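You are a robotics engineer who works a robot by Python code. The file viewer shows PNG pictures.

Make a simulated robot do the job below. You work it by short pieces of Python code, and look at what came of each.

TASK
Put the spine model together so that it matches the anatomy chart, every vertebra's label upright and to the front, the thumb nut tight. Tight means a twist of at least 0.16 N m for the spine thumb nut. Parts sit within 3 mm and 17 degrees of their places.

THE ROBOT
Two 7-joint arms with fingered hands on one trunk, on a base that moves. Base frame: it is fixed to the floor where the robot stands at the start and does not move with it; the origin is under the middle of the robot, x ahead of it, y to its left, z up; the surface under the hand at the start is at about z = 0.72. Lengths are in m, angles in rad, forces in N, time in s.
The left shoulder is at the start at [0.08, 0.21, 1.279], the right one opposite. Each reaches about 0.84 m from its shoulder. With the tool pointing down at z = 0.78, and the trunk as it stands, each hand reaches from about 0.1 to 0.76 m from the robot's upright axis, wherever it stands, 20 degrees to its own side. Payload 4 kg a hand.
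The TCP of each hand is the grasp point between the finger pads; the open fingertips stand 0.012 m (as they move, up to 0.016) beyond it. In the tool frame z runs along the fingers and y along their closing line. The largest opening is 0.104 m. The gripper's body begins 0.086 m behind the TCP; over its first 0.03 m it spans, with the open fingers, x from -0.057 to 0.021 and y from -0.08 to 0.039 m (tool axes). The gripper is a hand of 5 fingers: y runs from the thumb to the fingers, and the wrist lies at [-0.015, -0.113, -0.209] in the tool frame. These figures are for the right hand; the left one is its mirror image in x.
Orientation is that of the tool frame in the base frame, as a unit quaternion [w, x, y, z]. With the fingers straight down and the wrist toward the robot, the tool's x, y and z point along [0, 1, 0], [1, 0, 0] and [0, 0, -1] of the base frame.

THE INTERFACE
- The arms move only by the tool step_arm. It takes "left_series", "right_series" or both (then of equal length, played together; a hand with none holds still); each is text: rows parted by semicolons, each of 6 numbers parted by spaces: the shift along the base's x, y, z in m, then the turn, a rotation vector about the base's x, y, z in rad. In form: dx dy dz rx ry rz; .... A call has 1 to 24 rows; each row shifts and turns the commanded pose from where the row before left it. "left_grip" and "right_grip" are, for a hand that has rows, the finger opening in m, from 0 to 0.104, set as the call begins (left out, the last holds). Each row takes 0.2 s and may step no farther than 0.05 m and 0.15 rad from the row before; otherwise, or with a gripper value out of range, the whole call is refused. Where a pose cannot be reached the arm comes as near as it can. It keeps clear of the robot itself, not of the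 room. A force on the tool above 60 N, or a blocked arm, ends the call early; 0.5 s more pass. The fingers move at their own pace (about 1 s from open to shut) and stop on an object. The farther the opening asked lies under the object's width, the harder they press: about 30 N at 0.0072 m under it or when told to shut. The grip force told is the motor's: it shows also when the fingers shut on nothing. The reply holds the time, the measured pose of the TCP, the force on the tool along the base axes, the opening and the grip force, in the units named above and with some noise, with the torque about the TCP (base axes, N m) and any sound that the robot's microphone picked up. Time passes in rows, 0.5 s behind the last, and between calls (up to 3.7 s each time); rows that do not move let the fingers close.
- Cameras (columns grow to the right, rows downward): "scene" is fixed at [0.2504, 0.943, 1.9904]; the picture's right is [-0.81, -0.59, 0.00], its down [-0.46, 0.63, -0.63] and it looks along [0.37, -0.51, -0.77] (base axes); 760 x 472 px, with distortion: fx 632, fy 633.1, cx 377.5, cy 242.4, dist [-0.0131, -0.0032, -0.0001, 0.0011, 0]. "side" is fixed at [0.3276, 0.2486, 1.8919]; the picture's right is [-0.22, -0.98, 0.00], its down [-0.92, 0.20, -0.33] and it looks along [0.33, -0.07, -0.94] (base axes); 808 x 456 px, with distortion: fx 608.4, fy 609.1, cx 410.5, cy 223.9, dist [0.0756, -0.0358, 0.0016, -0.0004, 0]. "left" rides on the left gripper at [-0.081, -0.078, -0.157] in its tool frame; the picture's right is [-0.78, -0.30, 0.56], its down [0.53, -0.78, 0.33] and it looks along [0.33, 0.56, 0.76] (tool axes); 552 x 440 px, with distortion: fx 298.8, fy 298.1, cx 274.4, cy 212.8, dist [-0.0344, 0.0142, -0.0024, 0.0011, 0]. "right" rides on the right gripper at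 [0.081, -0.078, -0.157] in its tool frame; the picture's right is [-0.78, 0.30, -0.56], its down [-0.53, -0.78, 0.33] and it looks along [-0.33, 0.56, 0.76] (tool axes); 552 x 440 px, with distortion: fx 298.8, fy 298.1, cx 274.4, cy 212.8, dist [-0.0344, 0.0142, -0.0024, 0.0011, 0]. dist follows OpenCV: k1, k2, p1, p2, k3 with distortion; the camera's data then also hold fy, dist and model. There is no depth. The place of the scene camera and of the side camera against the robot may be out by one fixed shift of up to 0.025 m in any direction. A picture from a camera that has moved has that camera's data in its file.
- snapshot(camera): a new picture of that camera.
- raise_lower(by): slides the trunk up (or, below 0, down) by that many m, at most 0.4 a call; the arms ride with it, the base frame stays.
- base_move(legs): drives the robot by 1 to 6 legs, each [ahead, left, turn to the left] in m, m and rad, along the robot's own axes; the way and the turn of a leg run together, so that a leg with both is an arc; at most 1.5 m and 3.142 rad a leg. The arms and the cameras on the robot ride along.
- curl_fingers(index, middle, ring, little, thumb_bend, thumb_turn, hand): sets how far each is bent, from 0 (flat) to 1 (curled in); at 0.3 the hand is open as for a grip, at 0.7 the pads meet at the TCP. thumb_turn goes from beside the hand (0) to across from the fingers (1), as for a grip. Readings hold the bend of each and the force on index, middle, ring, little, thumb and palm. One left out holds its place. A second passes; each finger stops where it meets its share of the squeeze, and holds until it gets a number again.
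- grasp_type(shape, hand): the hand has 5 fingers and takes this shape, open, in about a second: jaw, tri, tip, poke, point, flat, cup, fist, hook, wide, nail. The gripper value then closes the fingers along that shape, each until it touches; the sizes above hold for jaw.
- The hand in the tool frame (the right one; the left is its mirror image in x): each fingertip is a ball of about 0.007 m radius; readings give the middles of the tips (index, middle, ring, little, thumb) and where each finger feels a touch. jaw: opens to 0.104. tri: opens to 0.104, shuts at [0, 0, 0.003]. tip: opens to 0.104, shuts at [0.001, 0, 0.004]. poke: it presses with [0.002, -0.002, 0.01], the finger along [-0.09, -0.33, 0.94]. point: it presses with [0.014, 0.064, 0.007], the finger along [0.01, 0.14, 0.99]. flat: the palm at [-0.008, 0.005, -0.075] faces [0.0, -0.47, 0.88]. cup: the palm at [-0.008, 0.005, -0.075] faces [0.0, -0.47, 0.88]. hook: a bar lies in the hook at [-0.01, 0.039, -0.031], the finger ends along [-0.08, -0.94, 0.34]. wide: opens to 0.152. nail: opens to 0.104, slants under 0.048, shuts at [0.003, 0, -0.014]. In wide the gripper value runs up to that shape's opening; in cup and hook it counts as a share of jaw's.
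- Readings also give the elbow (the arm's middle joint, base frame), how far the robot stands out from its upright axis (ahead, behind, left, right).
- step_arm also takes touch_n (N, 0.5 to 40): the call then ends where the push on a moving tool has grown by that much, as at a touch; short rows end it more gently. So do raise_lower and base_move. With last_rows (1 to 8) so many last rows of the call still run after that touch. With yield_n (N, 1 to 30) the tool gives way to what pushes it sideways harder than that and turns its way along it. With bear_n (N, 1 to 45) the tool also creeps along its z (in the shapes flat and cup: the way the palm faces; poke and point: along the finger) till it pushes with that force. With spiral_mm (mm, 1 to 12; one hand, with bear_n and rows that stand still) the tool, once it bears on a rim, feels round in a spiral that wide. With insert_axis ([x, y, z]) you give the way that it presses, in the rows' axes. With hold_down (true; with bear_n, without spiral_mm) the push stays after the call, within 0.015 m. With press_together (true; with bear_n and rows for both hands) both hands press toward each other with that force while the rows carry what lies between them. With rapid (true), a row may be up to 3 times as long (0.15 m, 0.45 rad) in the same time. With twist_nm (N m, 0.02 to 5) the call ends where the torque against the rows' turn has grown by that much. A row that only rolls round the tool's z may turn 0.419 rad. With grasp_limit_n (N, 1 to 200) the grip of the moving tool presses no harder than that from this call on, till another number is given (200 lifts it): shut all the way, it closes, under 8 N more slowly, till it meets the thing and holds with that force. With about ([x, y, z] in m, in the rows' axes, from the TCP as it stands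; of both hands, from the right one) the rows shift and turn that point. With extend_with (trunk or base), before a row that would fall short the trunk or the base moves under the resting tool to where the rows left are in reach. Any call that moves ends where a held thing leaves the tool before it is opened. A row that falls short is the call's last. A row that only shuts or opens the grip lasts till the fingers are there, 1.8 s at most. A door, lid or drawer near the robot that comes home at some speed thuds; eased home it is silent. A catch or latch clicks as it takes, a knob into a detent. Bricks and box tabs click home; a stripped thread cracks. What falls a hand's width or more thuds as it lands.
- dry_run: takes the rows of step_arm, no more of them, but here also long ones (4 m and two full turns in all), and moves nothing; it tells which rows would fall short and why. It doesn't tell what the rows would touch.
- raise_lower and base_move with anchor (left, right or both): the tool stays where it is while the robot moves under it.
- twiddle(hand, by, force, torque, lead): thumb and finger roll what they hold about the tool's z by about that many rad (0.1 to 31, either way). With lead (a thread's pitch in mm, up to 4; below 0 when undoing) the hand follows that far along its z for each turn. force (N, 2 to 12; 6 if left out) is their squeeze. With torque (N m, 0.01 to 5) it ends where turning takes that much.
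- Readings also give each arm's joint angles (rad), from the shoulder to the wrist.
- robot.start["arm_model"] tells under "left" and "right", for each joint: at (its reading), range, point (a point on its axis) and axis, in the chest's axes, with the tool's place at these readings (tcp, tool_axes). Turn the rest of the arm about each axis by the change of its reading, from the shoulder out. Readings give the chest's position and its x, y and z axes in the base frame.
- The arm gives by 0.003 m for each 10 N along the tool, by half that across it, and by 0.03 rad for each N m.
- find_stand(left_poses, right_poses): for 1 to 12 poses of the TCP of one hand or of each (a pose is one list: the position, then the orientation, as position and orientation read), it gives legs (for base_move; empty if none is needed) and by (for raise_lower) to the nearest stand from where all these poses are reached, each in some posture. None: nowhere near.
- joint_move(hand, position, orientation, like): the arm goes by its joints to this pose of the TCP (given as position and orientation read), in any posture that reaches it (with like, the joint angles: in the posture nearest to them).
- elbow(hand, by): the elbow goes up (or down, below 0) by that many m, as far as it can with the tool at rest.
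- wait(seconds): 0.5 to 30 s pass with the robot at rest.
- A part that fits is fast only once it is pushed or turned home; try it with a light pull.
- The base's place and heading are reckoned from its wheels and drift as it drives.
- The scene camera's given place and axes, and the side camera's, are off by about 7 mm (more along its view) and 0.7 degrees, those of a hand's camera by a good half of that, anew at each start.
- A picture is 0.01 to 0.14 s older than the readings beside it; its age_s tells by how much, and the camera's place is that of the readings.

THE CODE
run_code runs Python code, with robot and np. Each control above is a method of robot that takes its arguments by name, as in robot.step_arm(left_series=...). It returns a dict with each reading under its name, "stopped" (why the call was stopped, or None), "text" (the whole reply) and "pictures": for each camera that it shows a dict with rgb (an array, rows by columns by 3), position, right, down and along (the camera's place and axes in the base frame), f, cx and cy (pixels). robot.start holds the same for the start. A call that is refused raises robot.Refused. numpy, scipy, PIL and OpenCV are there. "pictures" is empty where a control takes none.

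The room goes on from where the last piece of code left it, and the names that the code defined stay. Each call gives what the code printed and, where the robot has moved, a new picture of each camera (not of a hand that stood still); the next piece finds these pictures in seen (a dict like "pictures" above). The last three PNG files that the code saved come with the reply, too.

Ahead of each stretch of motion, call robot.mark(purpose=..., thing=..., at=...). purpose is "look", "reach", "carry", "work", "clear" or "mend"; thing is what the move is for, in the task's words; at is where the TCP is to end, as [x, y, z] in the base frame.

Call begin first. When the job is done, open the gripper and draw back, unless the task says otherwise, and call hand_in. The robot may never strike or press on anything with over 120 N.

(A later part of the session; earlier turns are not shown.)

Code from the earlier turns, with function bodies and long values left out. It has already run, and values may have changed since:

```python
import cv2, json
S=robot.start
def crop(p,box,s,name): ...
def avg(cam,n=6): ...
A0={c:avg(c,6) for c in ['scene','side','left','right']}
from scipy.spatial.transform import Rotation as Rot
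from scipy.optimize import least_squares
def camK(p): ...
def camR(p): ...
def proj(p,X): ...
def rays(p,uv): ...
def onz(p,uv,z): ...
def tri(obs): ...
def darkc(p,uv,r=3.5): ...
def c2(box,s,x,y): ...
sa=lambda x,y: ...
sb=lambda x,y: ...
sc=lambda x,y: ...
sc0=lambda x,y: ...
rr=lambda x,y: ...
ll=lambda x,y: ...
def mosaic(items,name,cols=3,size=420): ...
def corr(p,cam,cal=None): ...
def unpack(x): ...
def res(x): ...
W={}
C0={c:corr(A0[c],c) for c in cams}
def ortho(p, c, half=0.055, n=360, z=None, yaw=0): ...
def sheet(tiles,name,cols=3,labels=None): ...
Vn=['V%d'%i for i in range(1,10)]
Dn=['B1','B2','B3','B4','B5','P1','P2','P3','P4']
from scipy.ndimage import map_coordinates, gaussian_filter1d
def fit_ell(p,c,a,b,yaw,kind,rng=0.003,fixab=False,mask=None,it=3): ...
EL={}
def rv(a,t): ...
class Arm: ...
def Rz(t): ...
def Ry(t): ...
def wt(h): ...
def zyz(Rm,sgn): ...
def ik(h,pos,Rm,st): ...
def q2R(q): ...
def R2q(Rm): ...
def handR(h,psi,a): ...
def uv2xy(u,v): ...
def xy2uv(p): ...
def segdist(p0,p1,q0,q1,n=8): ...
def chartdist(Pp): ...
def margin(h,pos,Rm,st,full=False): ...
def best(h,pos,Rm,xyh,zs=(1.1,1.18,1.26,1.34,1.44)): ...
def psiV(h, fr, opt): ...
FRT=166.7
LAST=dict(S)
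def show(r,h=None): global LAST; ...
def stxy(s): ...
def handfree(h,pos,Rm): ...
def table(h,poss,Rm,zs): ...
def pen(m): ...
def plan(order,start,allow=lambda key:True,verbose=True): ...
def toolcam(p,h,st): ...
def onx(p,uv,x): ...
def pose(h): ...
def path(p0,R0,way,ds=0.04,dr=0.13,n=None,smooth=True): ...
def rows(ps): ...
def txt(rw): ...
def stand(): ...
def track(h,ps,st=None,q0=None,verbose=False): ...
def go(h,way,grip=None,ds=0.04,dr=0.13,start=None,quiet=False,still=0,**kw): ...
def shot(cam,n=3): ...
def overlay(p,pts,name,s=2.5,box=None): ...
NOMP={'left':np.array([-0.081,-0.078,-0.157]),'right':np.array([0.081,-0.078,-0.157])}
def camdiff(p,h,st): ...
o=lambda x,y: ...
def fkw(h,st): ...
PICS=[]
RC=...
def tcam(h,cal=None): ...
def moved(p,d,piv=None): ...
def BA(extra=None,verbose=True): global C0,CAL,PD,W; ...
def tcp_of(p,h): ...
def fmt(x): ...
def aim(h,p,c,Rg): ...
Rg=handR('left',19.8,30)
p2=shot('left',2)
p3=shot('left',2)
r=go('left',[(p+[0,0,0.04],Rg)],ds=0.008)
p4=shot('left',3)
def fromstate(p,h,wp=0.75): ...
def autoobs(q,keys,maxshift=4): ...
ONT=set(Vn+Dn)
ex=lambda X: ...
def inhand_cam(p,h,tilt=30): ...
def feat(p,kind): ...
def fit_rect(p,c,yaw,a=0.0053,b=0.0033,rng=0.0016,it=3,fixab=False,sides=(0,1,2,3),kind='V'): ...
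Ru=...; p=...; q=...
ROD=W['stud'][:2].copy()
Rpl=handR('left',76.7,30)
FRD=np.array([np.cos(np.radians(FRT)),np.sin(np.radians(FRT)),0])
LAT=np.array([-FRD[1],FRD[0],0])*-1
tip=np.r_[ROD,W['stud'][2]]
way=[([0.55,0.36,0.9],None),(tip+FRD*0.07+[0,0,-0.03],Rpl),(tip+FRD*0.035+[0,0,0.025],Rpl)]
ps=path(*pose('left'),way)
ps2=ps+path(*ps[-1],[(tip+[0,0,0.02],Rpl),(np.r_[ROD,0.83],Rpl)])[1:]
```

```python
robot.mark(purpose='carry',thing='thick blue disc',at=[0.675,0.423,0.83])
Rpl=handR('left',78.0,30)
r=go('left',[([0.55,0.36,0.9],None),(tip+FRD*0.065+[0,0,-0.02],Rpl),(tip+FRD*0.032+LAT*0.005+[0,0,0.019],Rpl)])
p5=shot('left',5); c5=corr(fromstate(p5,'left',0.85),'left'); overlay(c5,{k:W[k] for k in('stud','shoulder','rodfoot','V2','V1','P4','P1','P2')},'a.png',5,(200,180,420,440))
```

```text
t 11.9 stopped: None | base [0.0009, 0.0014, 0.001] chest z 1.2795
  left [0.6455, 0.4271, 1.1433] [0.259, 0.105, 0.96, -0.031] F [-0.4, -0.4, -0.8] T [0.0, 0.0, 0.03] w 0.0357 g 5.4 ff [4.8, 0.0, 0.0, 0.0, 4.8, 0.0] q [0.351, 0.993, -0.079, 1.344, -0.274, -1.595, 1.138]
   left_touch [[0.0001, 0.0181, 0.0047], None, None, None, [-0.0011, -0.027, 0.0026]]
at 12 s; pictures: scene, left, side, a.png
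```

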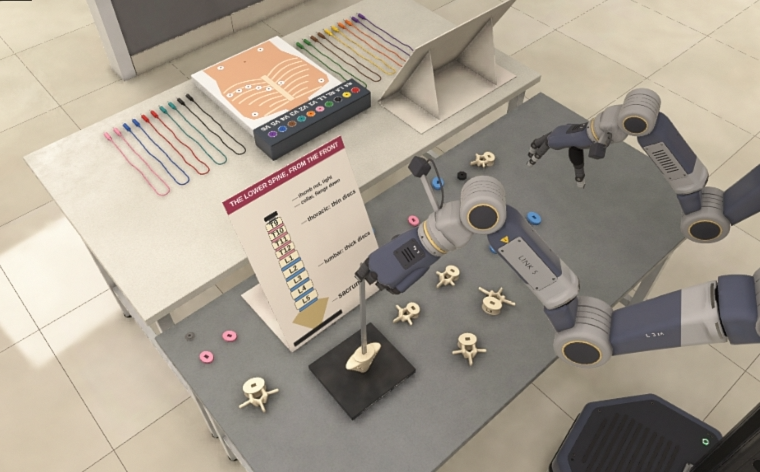

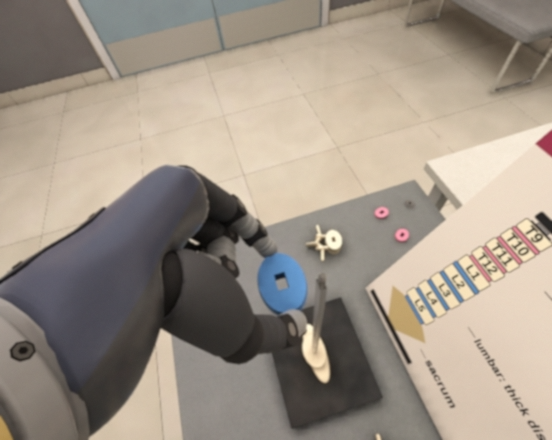

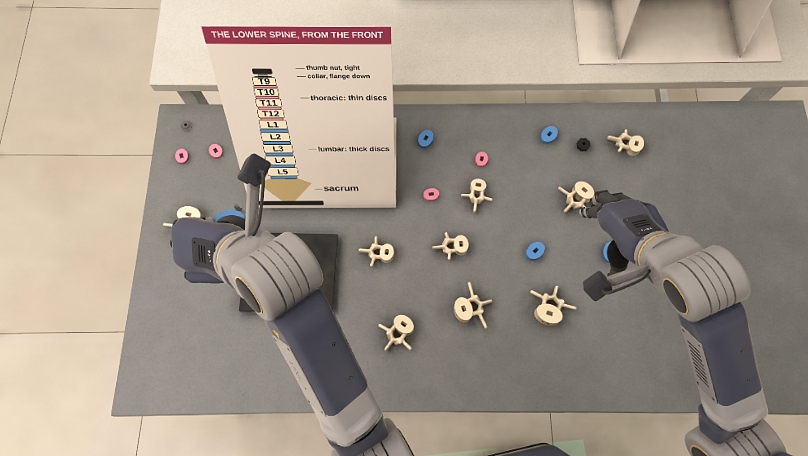

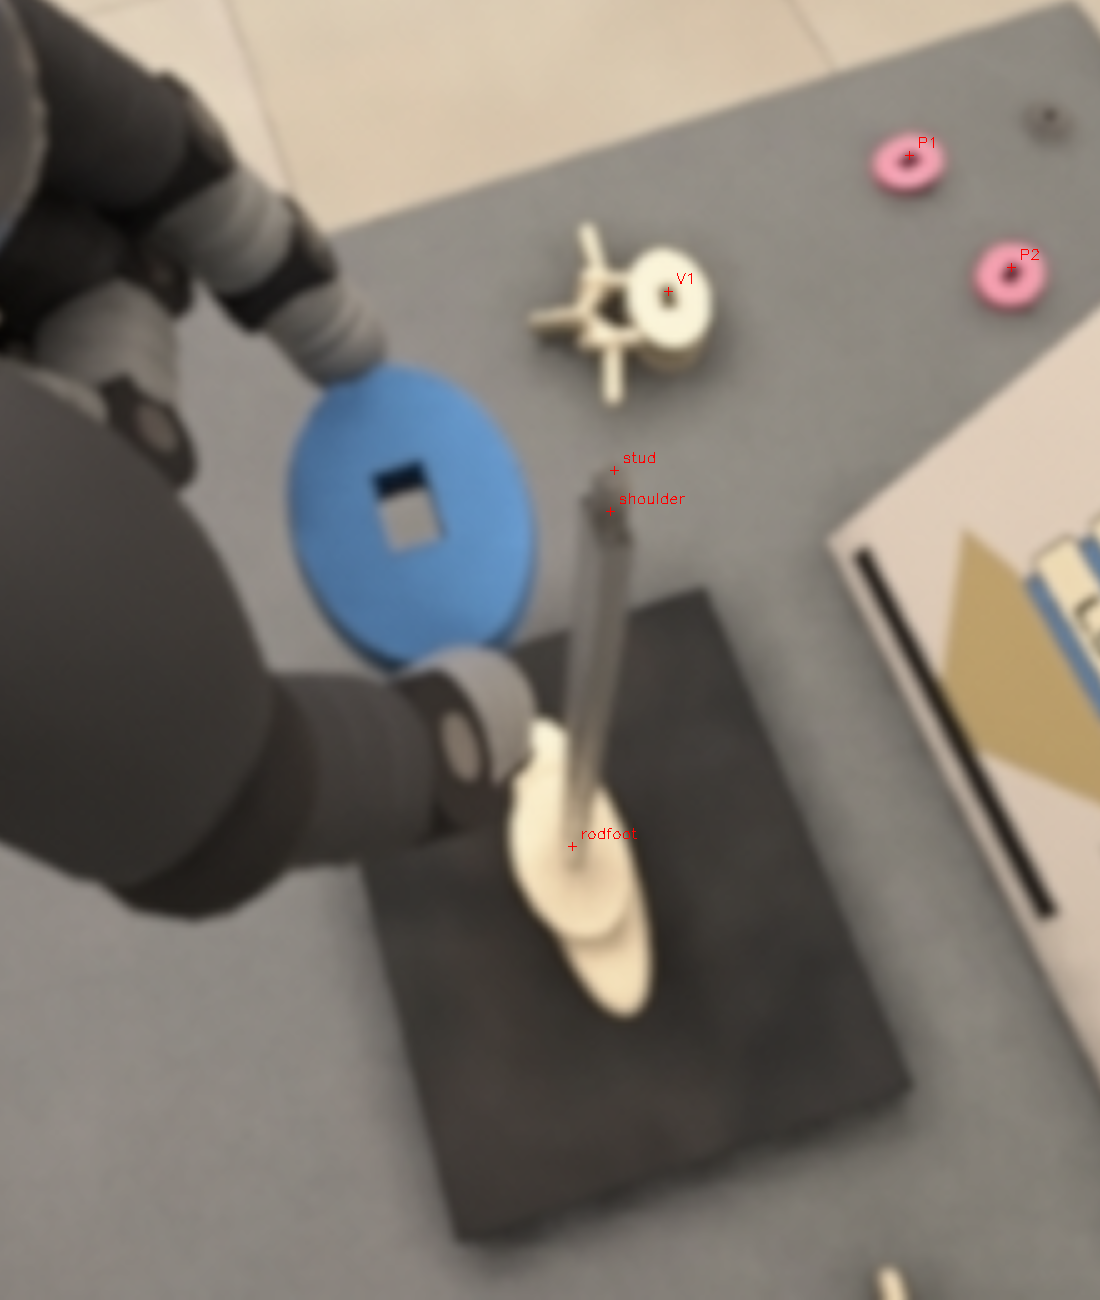

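```python
def rodwire(c,zsh,ztop,a=0.005,b=0.003,rs=0.0025,yaw=np.radians(76.7),zlow=None):
    Rm=Rz(yaw); L=[]; co=[np.r_[c[:2],0]+Rm@[sa_*a,sb_*b,0] for sa_,sb_ in[(1,1),(1,-1),(-1,-1),(-1,1),(1,1)]]
    L.append(np.array(co)+[0,0,zsh])
    for p in co[:4]: L.append(np.array([p+[0,0,zsh],p+[0,0,zlow or zsh-0.06]]))
    th=np.linspace(0,2*np.pi,30); L.append(np.c_[c[0]+rs*np.cos(th),c[1]+rs*np.sin(th),np.full(30,ztop)])
    return L
def zoom(p,uv,h,size=600,wires=(),stretch=True,lim=None):
    im=p.get('f32',p['rgb']).astype(np.float32); s=size/(2*h); u,v=uv
    XX,YY=np.meshgrid(u+(np.arange(size)+0.5-size/2)/s,v+(np.arange(size)+0.5-size/2)/s)
    t=cv2.remap(im,XX.astype(np.float32),YY.astype(np.float32),cv2.INTER_CUBIC)
    if stretch:
        lo,hi=lim or (np.percentile(t,0.5),np.percentile(t,99.5)); t=(t-lo)/(hi-lo)*255
    t=np.ascontiguousarray(np.clip(t,0,255).astype(np.uint8))
    for L in wires:
        pp=((proj(p,L)-[u,v])*s+size/2-0.5)*16; cv2.polylines(t,[pp.astype(np.int32)],False,(255,0,0),1,cv2.LINE_AA,4)
    step=5 if h<=25 else 10
    for g in range(int(np.ceil((u-h)/step))*step,int(u+h)+1,step):
        x=int(round((g-u)*s+size/2-0.5)); cv2.line(t,(x,0),(x,6),(255,255,0),1); cv2.putText(t,str(g),(x-10,17),0,0.33,(255,255,0),1)
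    for g in range(int(np.ceil((v-h)/step))*step,int(v+h)+1,step):
        y=int(round((g-v)*s+size/2-0.5)); cv2.line(t,(0,y),(6,y),(255,255,0),1); cv2.putText(t,str(g),(8,y+4),0,0.33,(255,255,0),1)
    return t
PICS.append(dict(p=fromstate(p5,'left',0.85),cam='left',obs=autoobs(c5,ONT),stand=0)); print(PICS[-1]['obs'].keys())
PICS[5]['obs'].pop('P4')
BA(ex); c5=PICS[-1]['c']; print({k:W[k] for k in('stud','shoulder','rodfoot')})
wr=rodwire(W['stud'],W['shoulder'][2],W['stud'][2])
sheet([zoom(c5,(321,283),15),zoom(c5,(321,283),15,wires=wr),zoom(C0['scene'],(361,268),12,wires=wr),zoom(C0['left'],(90,99),15,wires=wr)],'a.png',2)
```

```text
dict_keys(['P1', 'P2', 'V1'])
0 scene max px 0.29 stud 
1 side max px 0.49 rodfoot 
2 left max px 0.33 stud [ 0.0001 -0.0004 -0.0006 -0.      0.0005 -0.0001]
3 right max px 0.15 V3 [ 0.0001  0.      0.0003 -0.0003  0.     -0.0011]
4 left max px 0.24 rodfoot [-0.0001 -0.0003  0.     -0.001   0.0003 -0.0002]
5 left max px 0.10 V9 [ 0.0004 -0.0001 -0.0004  0.0002 -0.      0.0003]
6 left max px 0.17 V1 [-0.0007  0.0005  0.0006  0.0008 -0.0005  0.0002]
7 left max px 0.09 V1 [ 0.0001  0.0003  0.0002  0.0007 -0.0004  0.0002]
tool left [-0.0229 -0.456 ]
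tool left [-0.6748  1.0074]
rms 0.4316657257223412 stands [[0. 0. 0.]]
scene [ 0.005  -0.0043 -0.0014 -0.0045  0.0035  0.0044]
side [ 0.0017 -0.0002  0.0074  0.0002  0.0005 -0.0014]
left [ 0.0017 -0.0019 -0.0008 -0.0066  0.0026  0.0022]
right [ 0.002  -0.0023 -0.0029  0.0104 -0.0068 -0.0076]
{'stud': array([0.6766, 0.417 , 1.1211]), 'shoulder': array([0.6767, 0.4169, 1.1057]), 'rodfoot': array([0.6767, 0.4174, 0.8141])}
at 12 s; pictures: a.png
```

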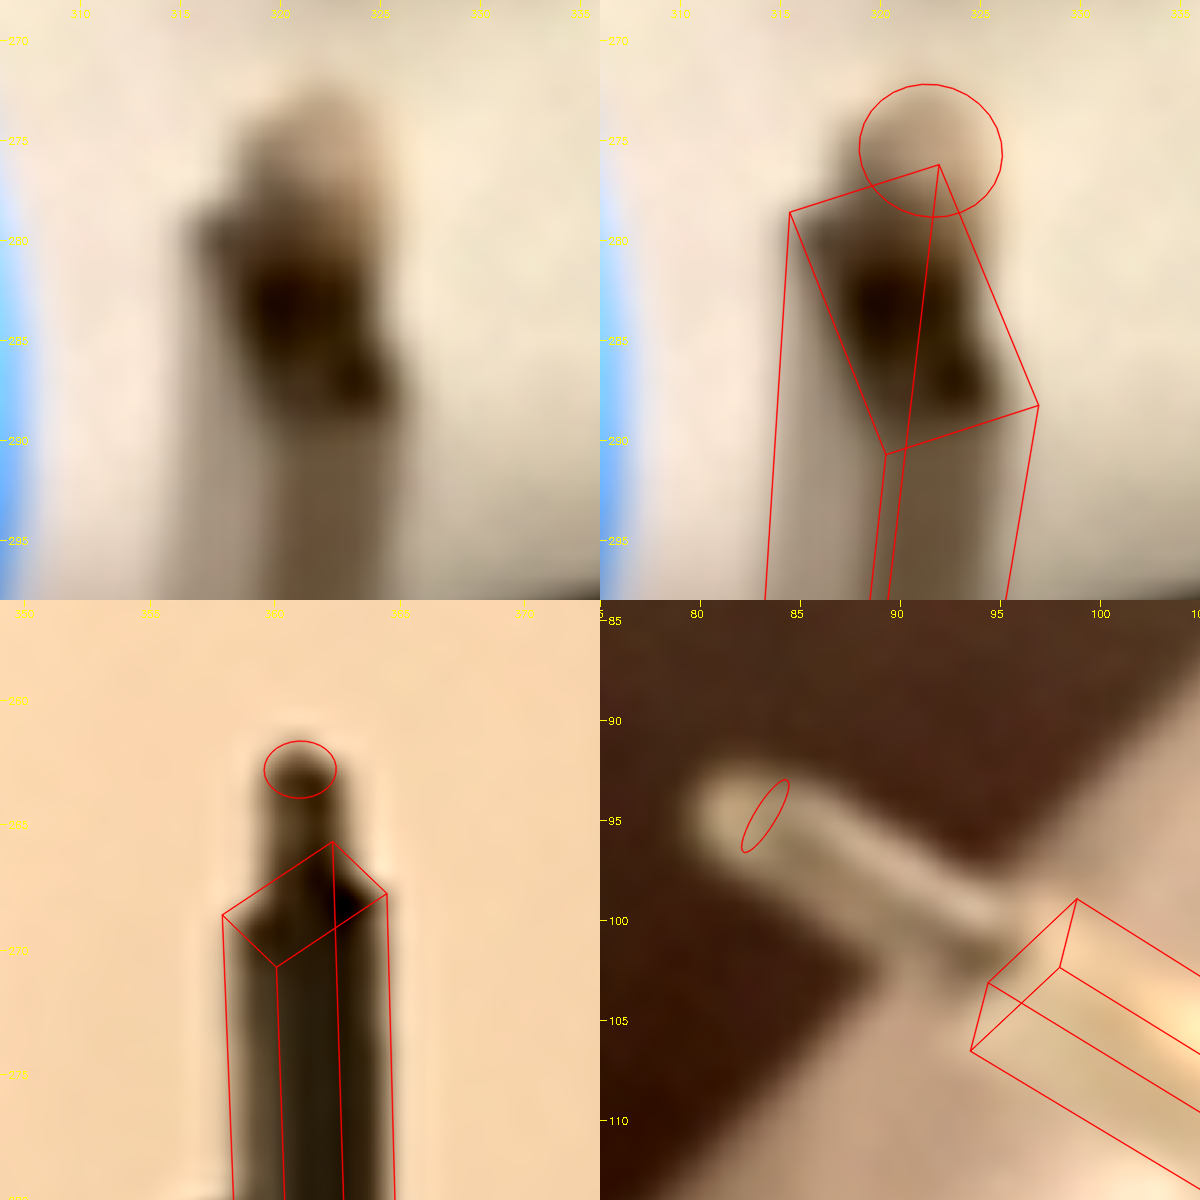

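```python
PICS[-1]['obs'].update({'shoulder':(np.array([321.2,283.0]),0.4),'stud':(np.array([321.8,275.3]),0.5)})
BA(ex,verbose=False); c5=PICS[-1]['c']; ROD=W['stud'][:2].copy(); print({k:W[k] for k in('stud','shoulder','rodfoot')})
def hole_world(c,p,h,hu,tilt=30):
    "hole centre (given in the in-hand frame) in the world, by camera c"
    q,Ru=inhand_cam(p,h,tilt); Rw=camR(c).T@camR(q); return c['position']+Rw@(np.array(hu)-q['position']),Rw
q,Ru=inhand_cam(p5,'left'); z=-0.0046
x,e=fit_rect(q,onz(q,(280.5,281),z)[0],np.pi/2,kind='B'); print(fmt(x))
hu=[x[0],x[1],z]; hw,Rw=hole_world(c5,p5,'left',hu); print(hw,np.degrees(np.arctan2(Rw[1,1],Rw[0,1])),Rw[:,2])
d=np.r_[ROD-hw[:2],1.1345-hw[2]]; print(d)
p,Rm=pose('left'); r=go('left',[(p+d,Rm)],ds=0.012,still=1)
p6=shot('left',5); c6=corr(fromstate(p6,'left',0.85),'left'); print(hole_world(c6,p6,'left',hu)[0])
wr=rodwire(ROD,1.106,1.1211,0.0045,0.0025,zlow=0.82)
sheet([zoom(c6,(281,285),20),zoom(c6,(281,285),20,wires=wr),zoom(c6,(290,330),60),zoom(c6,(290,330),60,wires=wr)],'a.png',2)
```

```text
{'stud': array([0.6763, 0.4172, 1.1212]), 'shoulder': array([0.6764, 0.4171, 1.1063]), 'rodfoot': array([0.6765, 0.4175, 0.8142])}
(0.0026 -0.0049) 10.9 x 6.9 yaw 87.8
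[0.6472 0.4221 1.1393] 77.51188408625057 [-0.0006  0.0049  1.    ]
[ 0.0292 -0.0049 -0.0048]
t 12.9 stopped: None | base [0.0009, 0.0014, 0.001] chest z 1.2795
  left [0.6754, 0.4242, 1.1391] [0.257, 0.105, 0.96, -0.031] F [-0.6, -0.5, 0.0] T [-0.02, 0.0, 0.02] w 0.0357 g 5.4 ff [4.9, 0.1, 0.0, 0.0, 4.8, 0.1] q [0.325, 1.044, -0.082, 1.21, -0.286, -1.522, 1.182]
   left_touch [[0.0, 0.0164, 0.0046], None, None, None, [-0.0012, -0.0267, 0.0026]]
[0.6767 0.4189 1.1346]
at 13 s; pictures: scene, left, side, a.png
```

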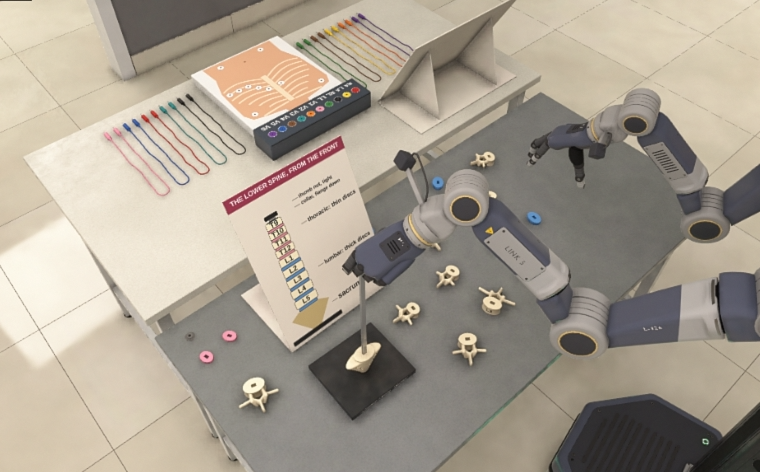

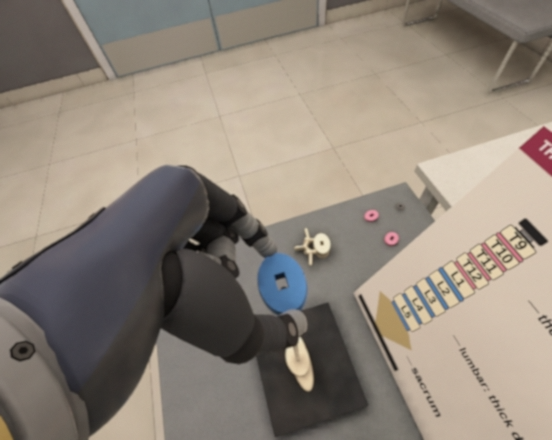

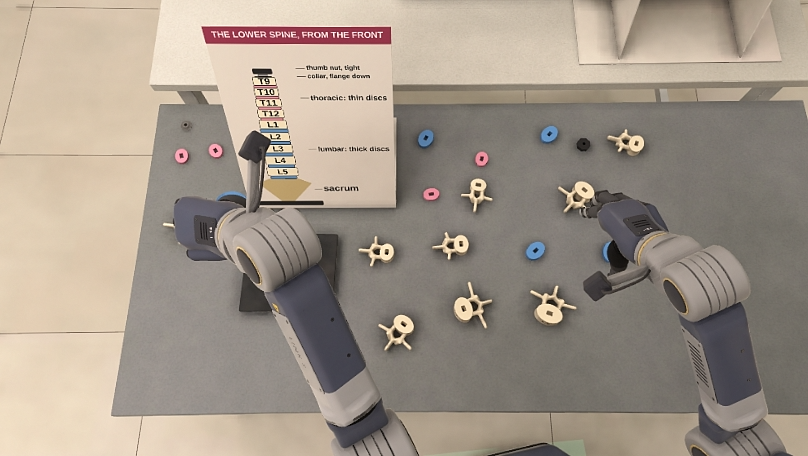

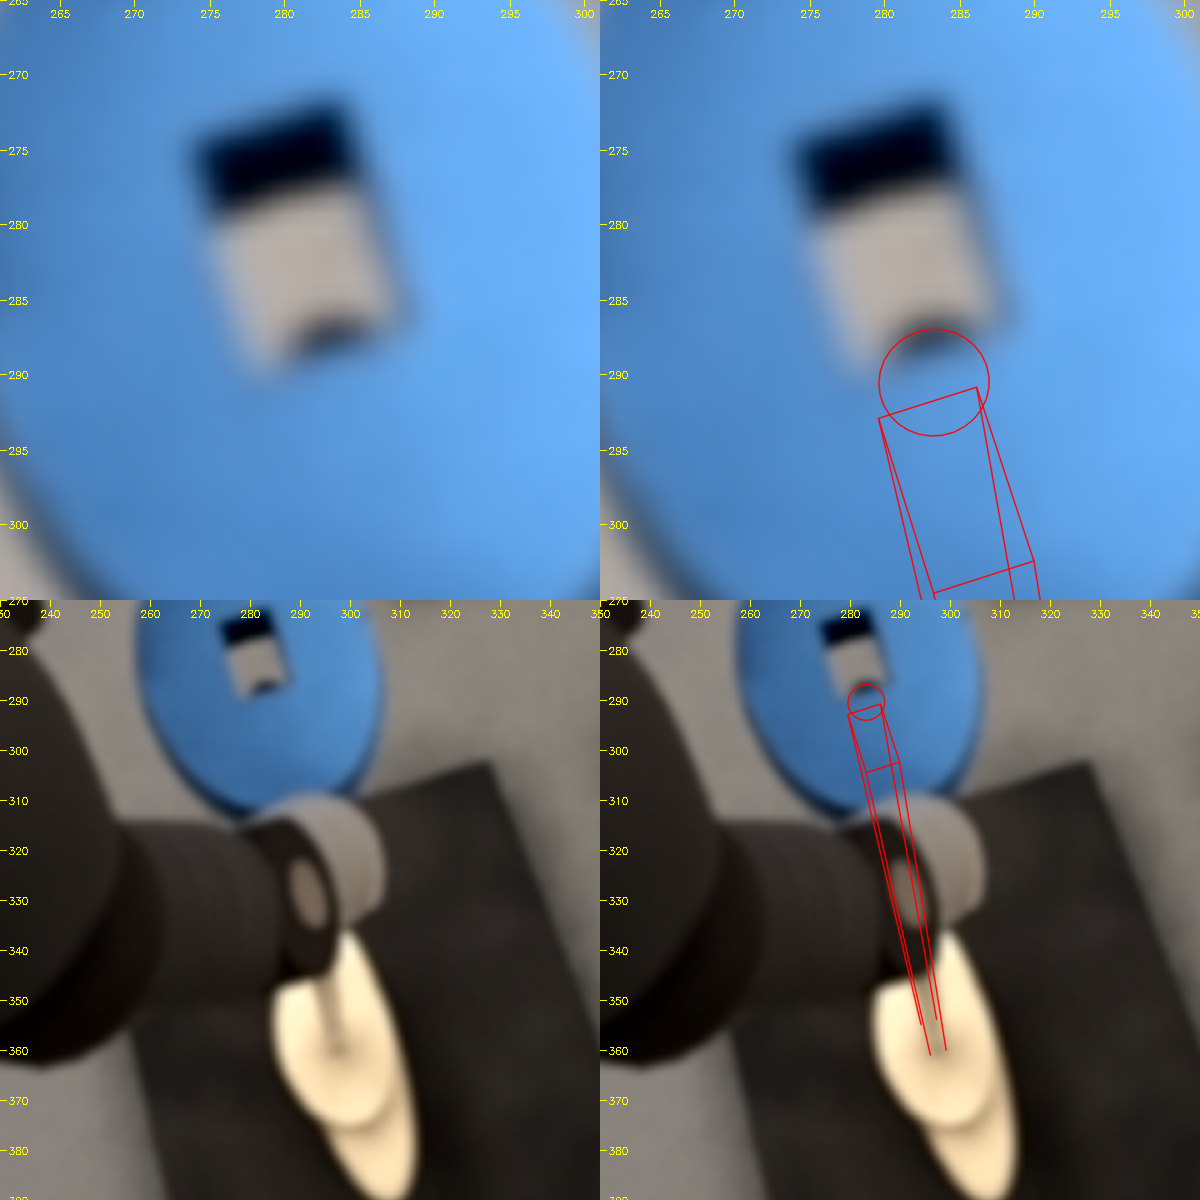

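```python
def refine(q,ob,sp=0.0007,sr=0.0012,syaw=None,sxy=None):
    if not ob: return q,np.zeros(6)
    ks=list(ob); X=np.array([W[k] for k in ks]); U=np.array([ob[k][0] for k in ks]); sg=np.array([ob[k][1] for k in ks])[:,None]
    pr=np.array([sxy or sp,sxy or sp,sp,sr,sr,syaw or sr])
    s=least_squares(lambda d:np.r_[((proj(moved(q,d),X)-U)/sg).ravel(),d/pr],np.zeros(6),loss='soft_l1',f_scale=2,x_scale=1e-3)
    return moved(q,s.x),s.x
ob=autoobs(c6,ONT); c6r,d=refine(c6,ob); print(list(ob),d); hw=hole_world(c6r,p6,'left',hu)[0]; print(hw,ROD)
dxy=ROD-hw[:2]; print(dxy)
p,Rm=pose('left')
r=go('left',[(p+np.r_[dxy,-0.002],Rm),(p+np.r_[dxy,-0.016],Rm)],ds=0.003,touch_n=2.0)
p7=shot('left',4); c7=corr(fromstate(p7,'left',0.85),'left'); c7,d=refine(c7,autoobs(c7,ONT)); print(d,hole_world(c7,p7,'left',hu)[0])
sheet([zoom(c7,(281,285),20),zoom(c7,(281,285),20,wires=wr)],'a.png',2)
```

```text
['P1', 'P2', 'V1'] [-0.0002 -0.0001 -0.0002 -0.0002  0.0005  0.0001]
[0.6764 0.4188 1.1344] [0.6763 0.4172]
[-0.     -0.0016]
t 15.2 stopped: None | base [0.0009, 0.0014, 0.001] chest z 1.2795
  left [0.6739, 0.423, 1.1217] [0.258, 0.105, 0.96, -0.03] F [0.5, -0.9, 0.2] T [0.03, 0.03, -0.02] w 0.0363 g 5.2 ff [4.9, 0.0, 0.1, 0.0, 5.1, 0.1] q [0.325, 1.002, -0.082, 1.223, -0.291, -1.496, 1.192]
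   left_touch [[-0.001, 0.0164, 0.0053], None, None, None, [-0.0006, -0.0266, 0.0026]]
[ 0.     -0.     -0.0001 -0.0001  0.      0.    ] [0.6751 0.4176 1.1172]
at 15 s; pictures: scene, left, side, a.png
```

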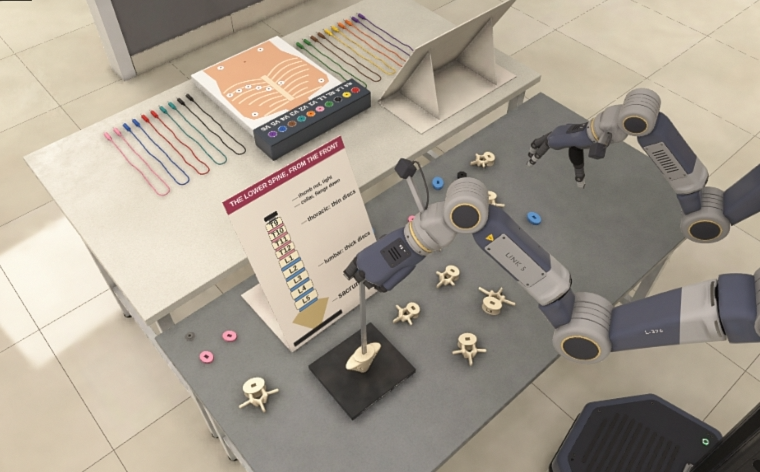

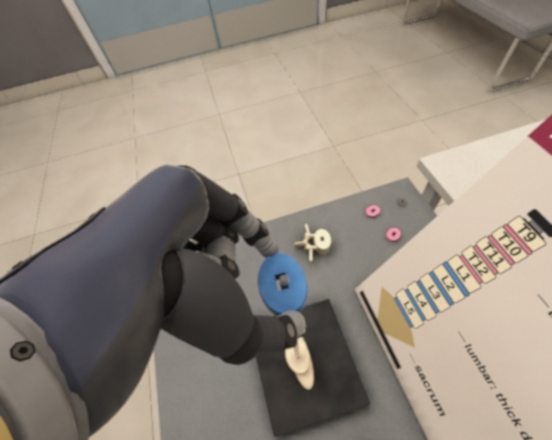

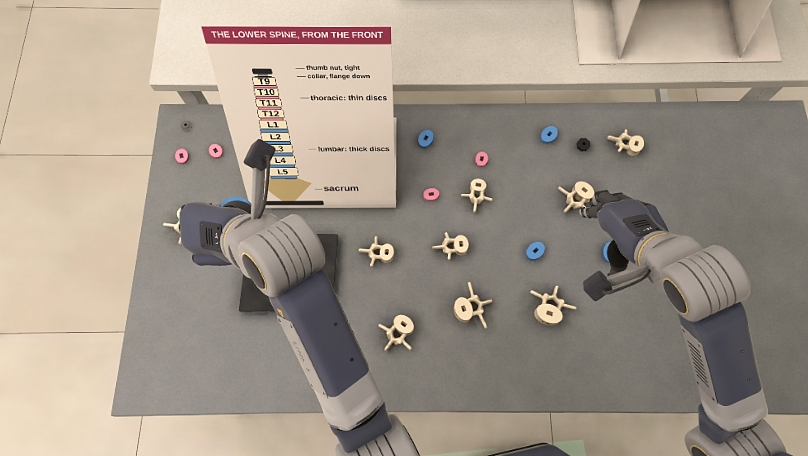

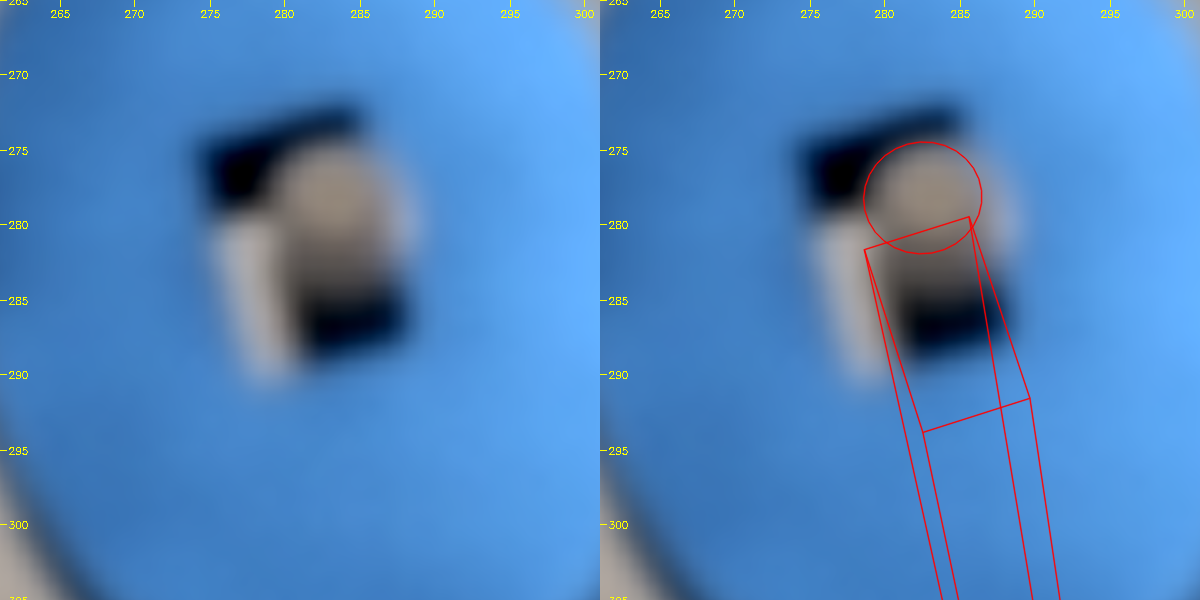

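```python
hw=hole_world(c7,p7,'left',hu)[0]; dxy=ROD-hw[:2]+(-FRD[:2])*0.0003; print(dxy)
p,Rm=pose('left')
r=go('left',[(p+np.r_[dxy,-0.0005],Rm),(p+np.r_[dxy,-0.022],Rm)],ds=0.003,touch_n=2.0)
p8=shot('left',4); c8=corr(fromstate(p8,'left',0.85),'left'); c8,d=refine(c8,autoobs(c8,ONT)); print(d,hole_world(c8,p8,'left',hu)[0])
sheet([zoom(c8,(281,275),30),zoom(c8,(281,275),30,wires=wr)],'a.png',2)
```

```text
[ 0.0015 -0.0005]
t 17.3 stopped: None | base [0.0009, 0.0014, 0.001] chest z 1.2795
  left [0.6759, 0.4236, 1.0985] [0.258, 0.105, 0.96, -0.03] F [-1.2, -0.2, 0.5] T [0.0, 0.06, -0.01] w 0.0376 g 5.5 ff [5.2, 0.0, 0.0, 0.1, 5.3, 0.0] q [0.323, 0.956, -0.082, 1.215, -0.297, -1.445, 1.21]
   left_touch [[-0.0012, 0.016, 0.0039], None, None, None, [-0.0016, -0.0268, 0.0027]]
[-0.0002 -0.     -0.0001 -0.0001  0.0005  0.0001] [0.677  0.4183 1.0941]
at 17 s; pictures: scene, left, side, a.png
```

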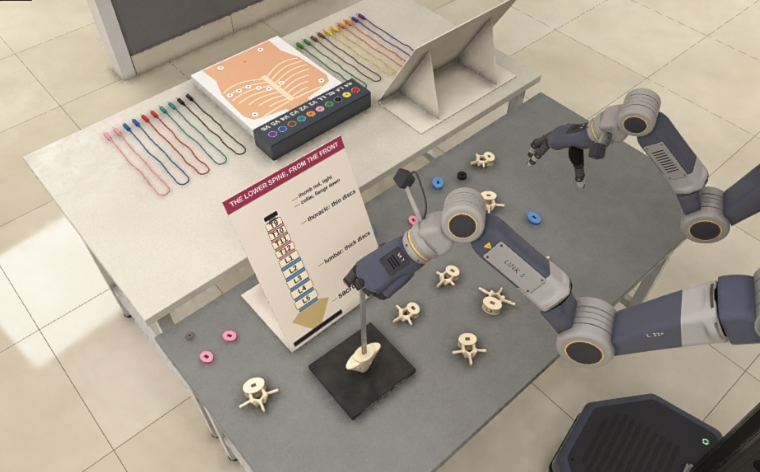

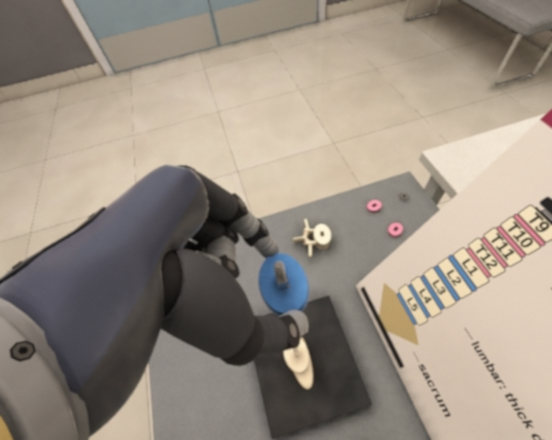

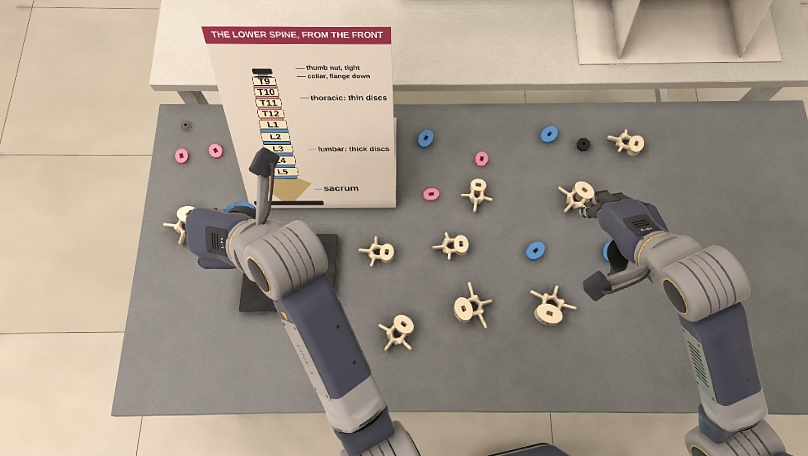

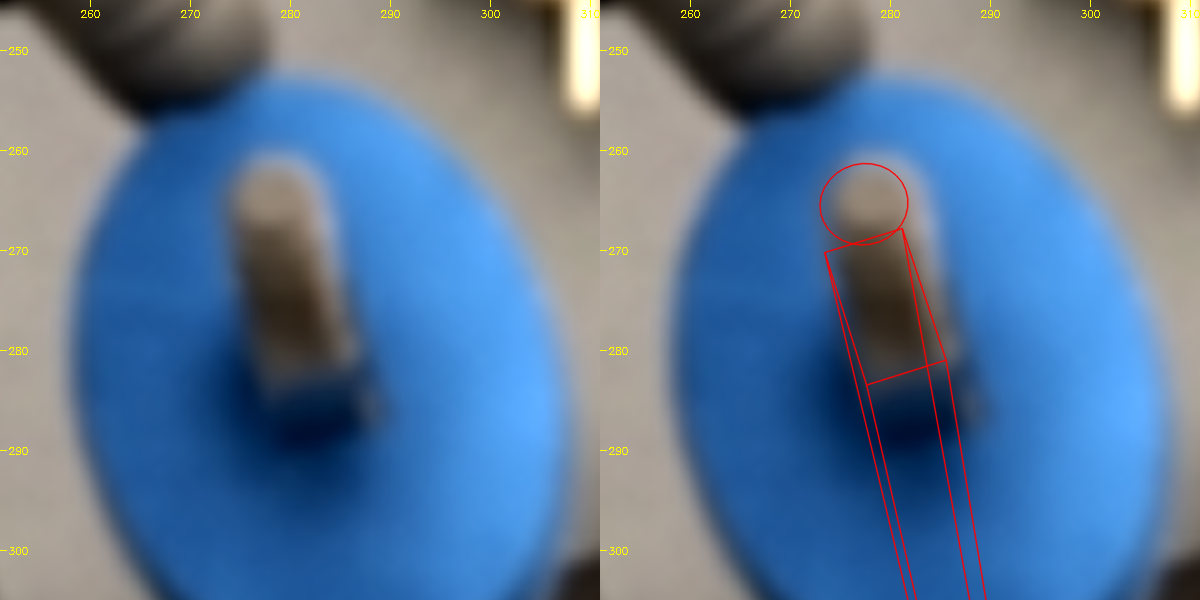

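```python
p,Rm=pose('left')
r=go('left',[(p+[0,-0.0007,-0.11],Rm)],ds=0.01,touch_n=3.0)
p9=shot('left',3); c9=corr(fromstate(p9,'left',0.85),'left'); c9,d=refine(c9,autoobs(c9,ONT)); print(d,hole_world(c9,p9,'left',hu)[0])
sheet([zoom(c9,(270,220),100),zoom(c9,(270,220),100,wires=wr)],'a.png',2)
```

```text
t 21.9 stopped: stopped in row 11 (left hand): the force on the tool changed by as much as was asked; the commanded pose now lies on the row's line, as far along as the tool got | base [0.0009, 0.0014, 0.001] chest z 1.2792
  left [0.6765, 0.4221, 1.0069] [0.258, 0.105, 0.96, -0.03] F [-2.6, 0.3, -0.9] T [-0.01, 0.04, 0.0] w 0.0362 g 10.9 ff [9.6, 0.0, 0.0, 0.0, 9.2, 0.1] q [0.333, 0.794, -0.11, 1.155, -0.318, -1.243, 1.3]
   left_touch [[0.0002, 0.0169, 0.0034], None, None, None, [-0.0017, -0.0268, 0.0033]]
[-0.0001 -0.0003 -0.0002 -0.0004  0.0003 -0.0002] [0.6778 0.4166 1.0022]
at 22 s; pictures: scene, left, side, a.png
```

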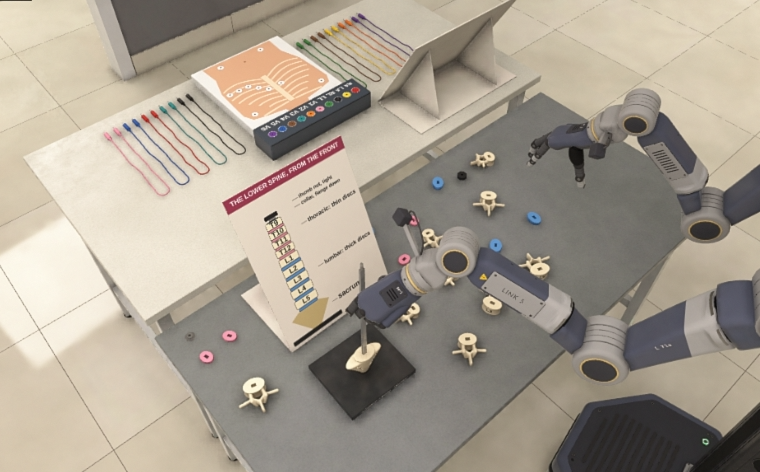

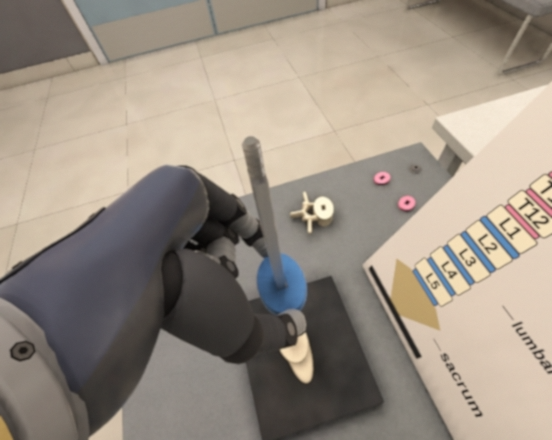

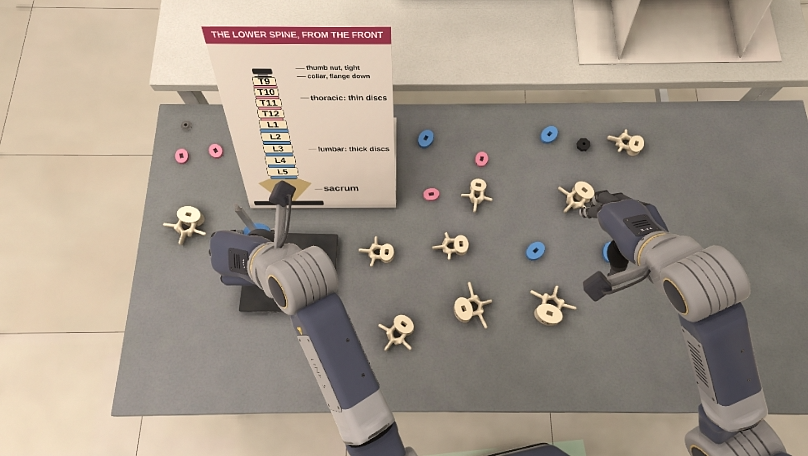

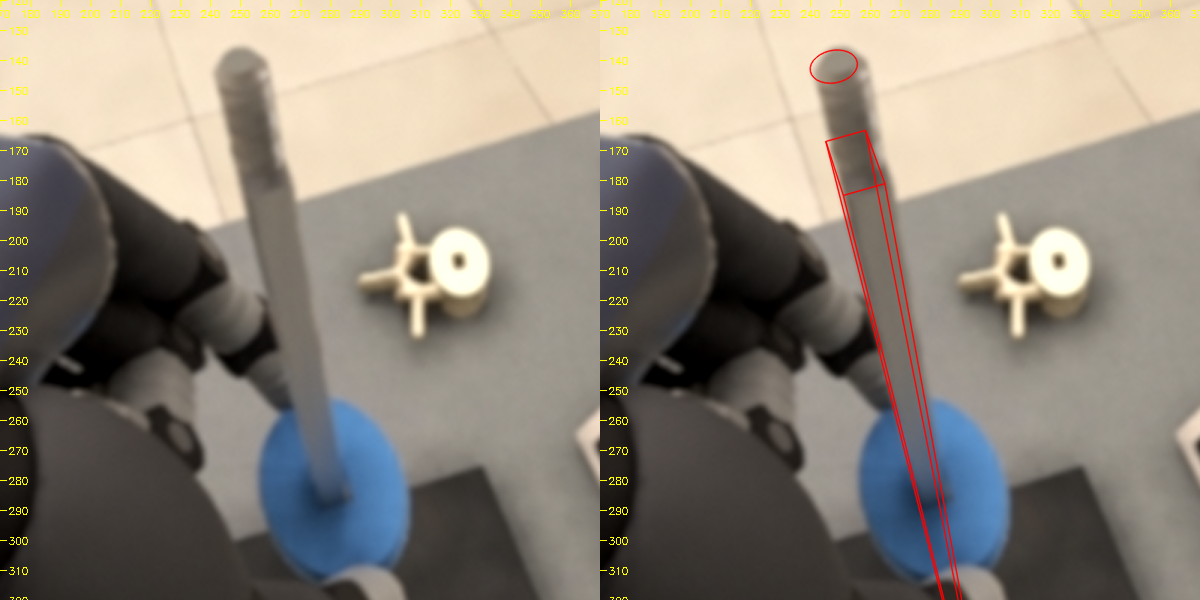

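```python
ps_=avg('scene',4)
def rodx(p,rows_=range(272,284)):
    g=p['f32'].mean(2); out=[]
    for v in rows_:
        s=g[v,354:370]; w=np.clip(np.percentile(s,80)-s,0,None); out.append((w*np.arange(354,370)).sum()/w.sum())
    return np.mean(out)
print('rod column in scene',rodx(A0['scene'],range(263,276)),rodx(ps_,range(263,276)))
r=robot.step_arm(left_series='-0.0009 0.0003 0 0 0 0'); show(r,'left')
r=robot.raise_lower(by=-0.168); show(r,'left')
p10=shot('left',3); c10=corr(fromstate(p10,'left',0.85),'left'); c10,d=refine(c10,autoobs(c10,ONT)); print(d,hole_world(c10,p10,'left',hu)[0])
sheet([zoom(c10,(280,280),70)],'a.png',1)
```

```text
rod column in scene 361.395793555932 361.7802346867635
t 22.6 stopped: None | base [0.0009, 0.0014, 0.001] chest z 1.2793
  left [0.6753, 0.4218, 1.0075] [0.258, 0.105, 0.96, -0.03] F [-0.9, 0.2, -0.5] T [0.01, 0.04, 0.01] w 0.0364 g 5.7 ff [10.5, 0.0, 0.0, 0.1, 10.1, 0.0] q [0.333, 0.791, -0.11, 1.162, -0.318, -1.244, 1.299]
   left_touch [[-0.0008, 0.0181, 0.0035], None, None, None, [-0.0013, -0.0257, 0.0025]]
t 25.1 stopped: None | base [0.0009, 0.0014, 0.001] chest z 1.1101
  left [0.6759, 0.4224, 0.8393] [0.258, 0.105, 0.96, -0.03] F [0.5, 1.7, -1.3] T [0.01, -0.02, 0.02] w 0.037 g 5.3 ff [5.7, 0.0, 0.0, 0.1, 4.0, 0.0] q [0.332, 0.791, -0.108, 1.164, -0.318, -1.246, 1.297]
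   left_touch [[0.0001, 0.0172, 0.0048], None, None, None, [-0.0015, -0.0276, 0.004]]
[-0.0001  0.      0.0001  0.0001 -0.0001  0.0001] [0.677 0.417 0.835]
at 25 s; pictures: scene, right, left, side, a.png
```

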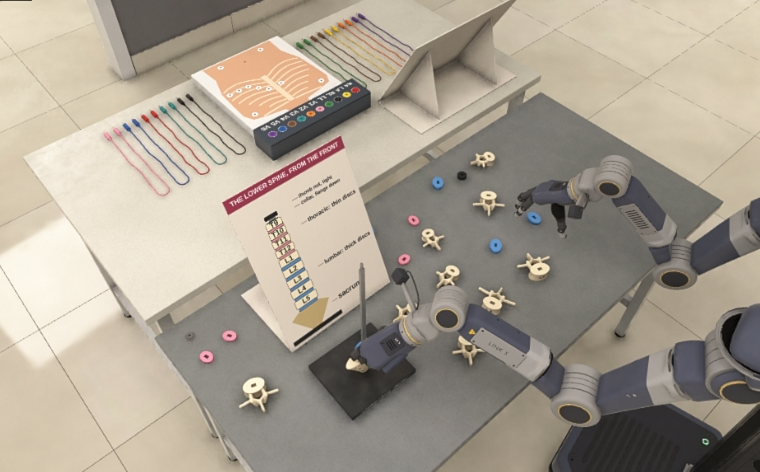

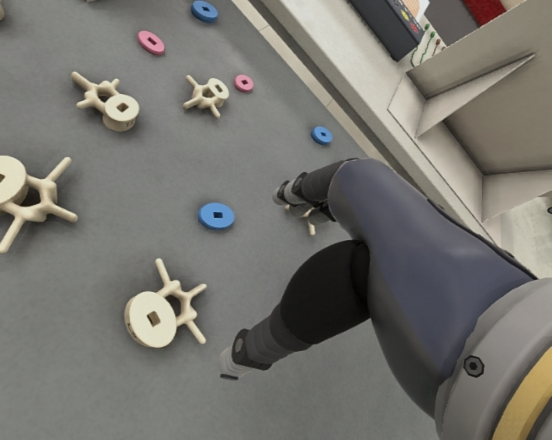

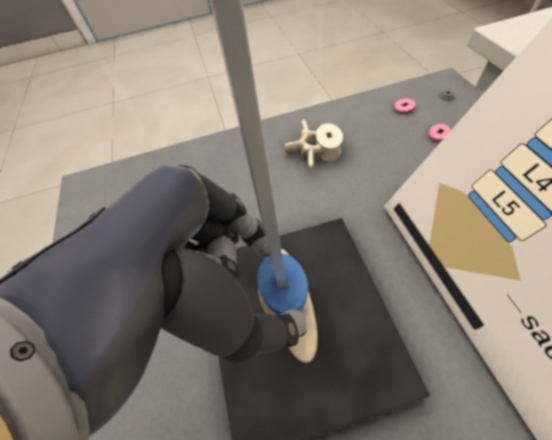

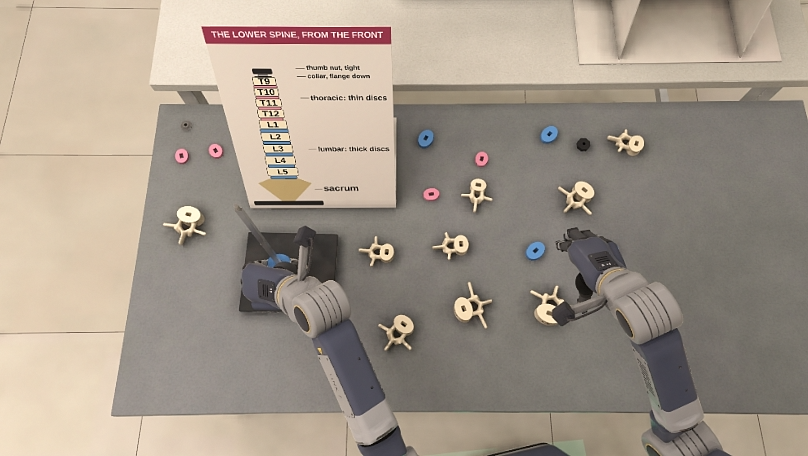

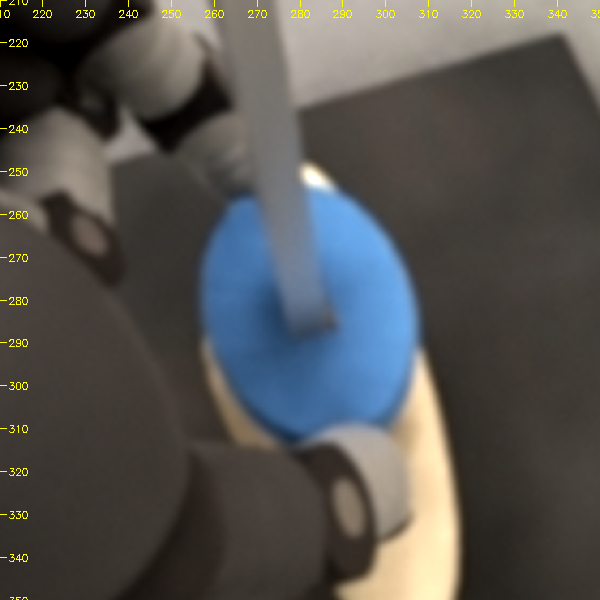

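```python
pr1=shot('right',3)
p,Rm=pose('left')
r=go('left',[(p+[0,0.0004,-0.018],Rm)],ds=0.003,touch_n=3.0); print(r['left_fingertips'])
q=fromstate(pr1,'right',0.85); ob=autoobs(corr(q,'right'),ONT); print(list(ob)); PICS.append(dict(p=q,cam='right',obs=ob,stand=0))
sheet([zoom(pr1,(135,320),40),zoom(pr1,(120,112),25),zoom(pr1,(232,362),30),zoom(pr1,(290,192),30)],'a.png',2)
```

```text
t 27.0 stopped: stopped in row 7 (left hand): the force on the tool changed by as much as was asked; the commanded pose now lies on the row's line, as far along as the tool got | base [0.0009, 0.0014, 0.001] chest z 1.1111
  left [0.674, 0.4213, 0.8264] [0.258, 0.105, 0.96, -0.03] F [-0.6, 0.2, 1.6] T [0.01, 0.01, 0.03] w 0.0356 g 7.8 ff [7.3, 0.0, 0.0, 0.1, 6.9, 0.0] q [0.332, 0.773, -0.106, 1.145, -0.323, -1.211, 1.309]
   left_touch [[-0.0012, 0.0166, 0.0039], None, None, None, [-0.0017, -0.0275, 0.0048]]
[[-0.0006, 0.0205, 0.0041], [0.0076, -0.0016, -0.0587], [0.0247, -0.0041, -0.0656], [0.0368, -0.0052, -0.0711], [-0.0009, -0.0326, 0.003]]
['P3', 'B2', 'V7', 'B3', 'P4', 'V3', 'V4', 'B4']
at 27 s; pictures: scene, left, side, a.png
```

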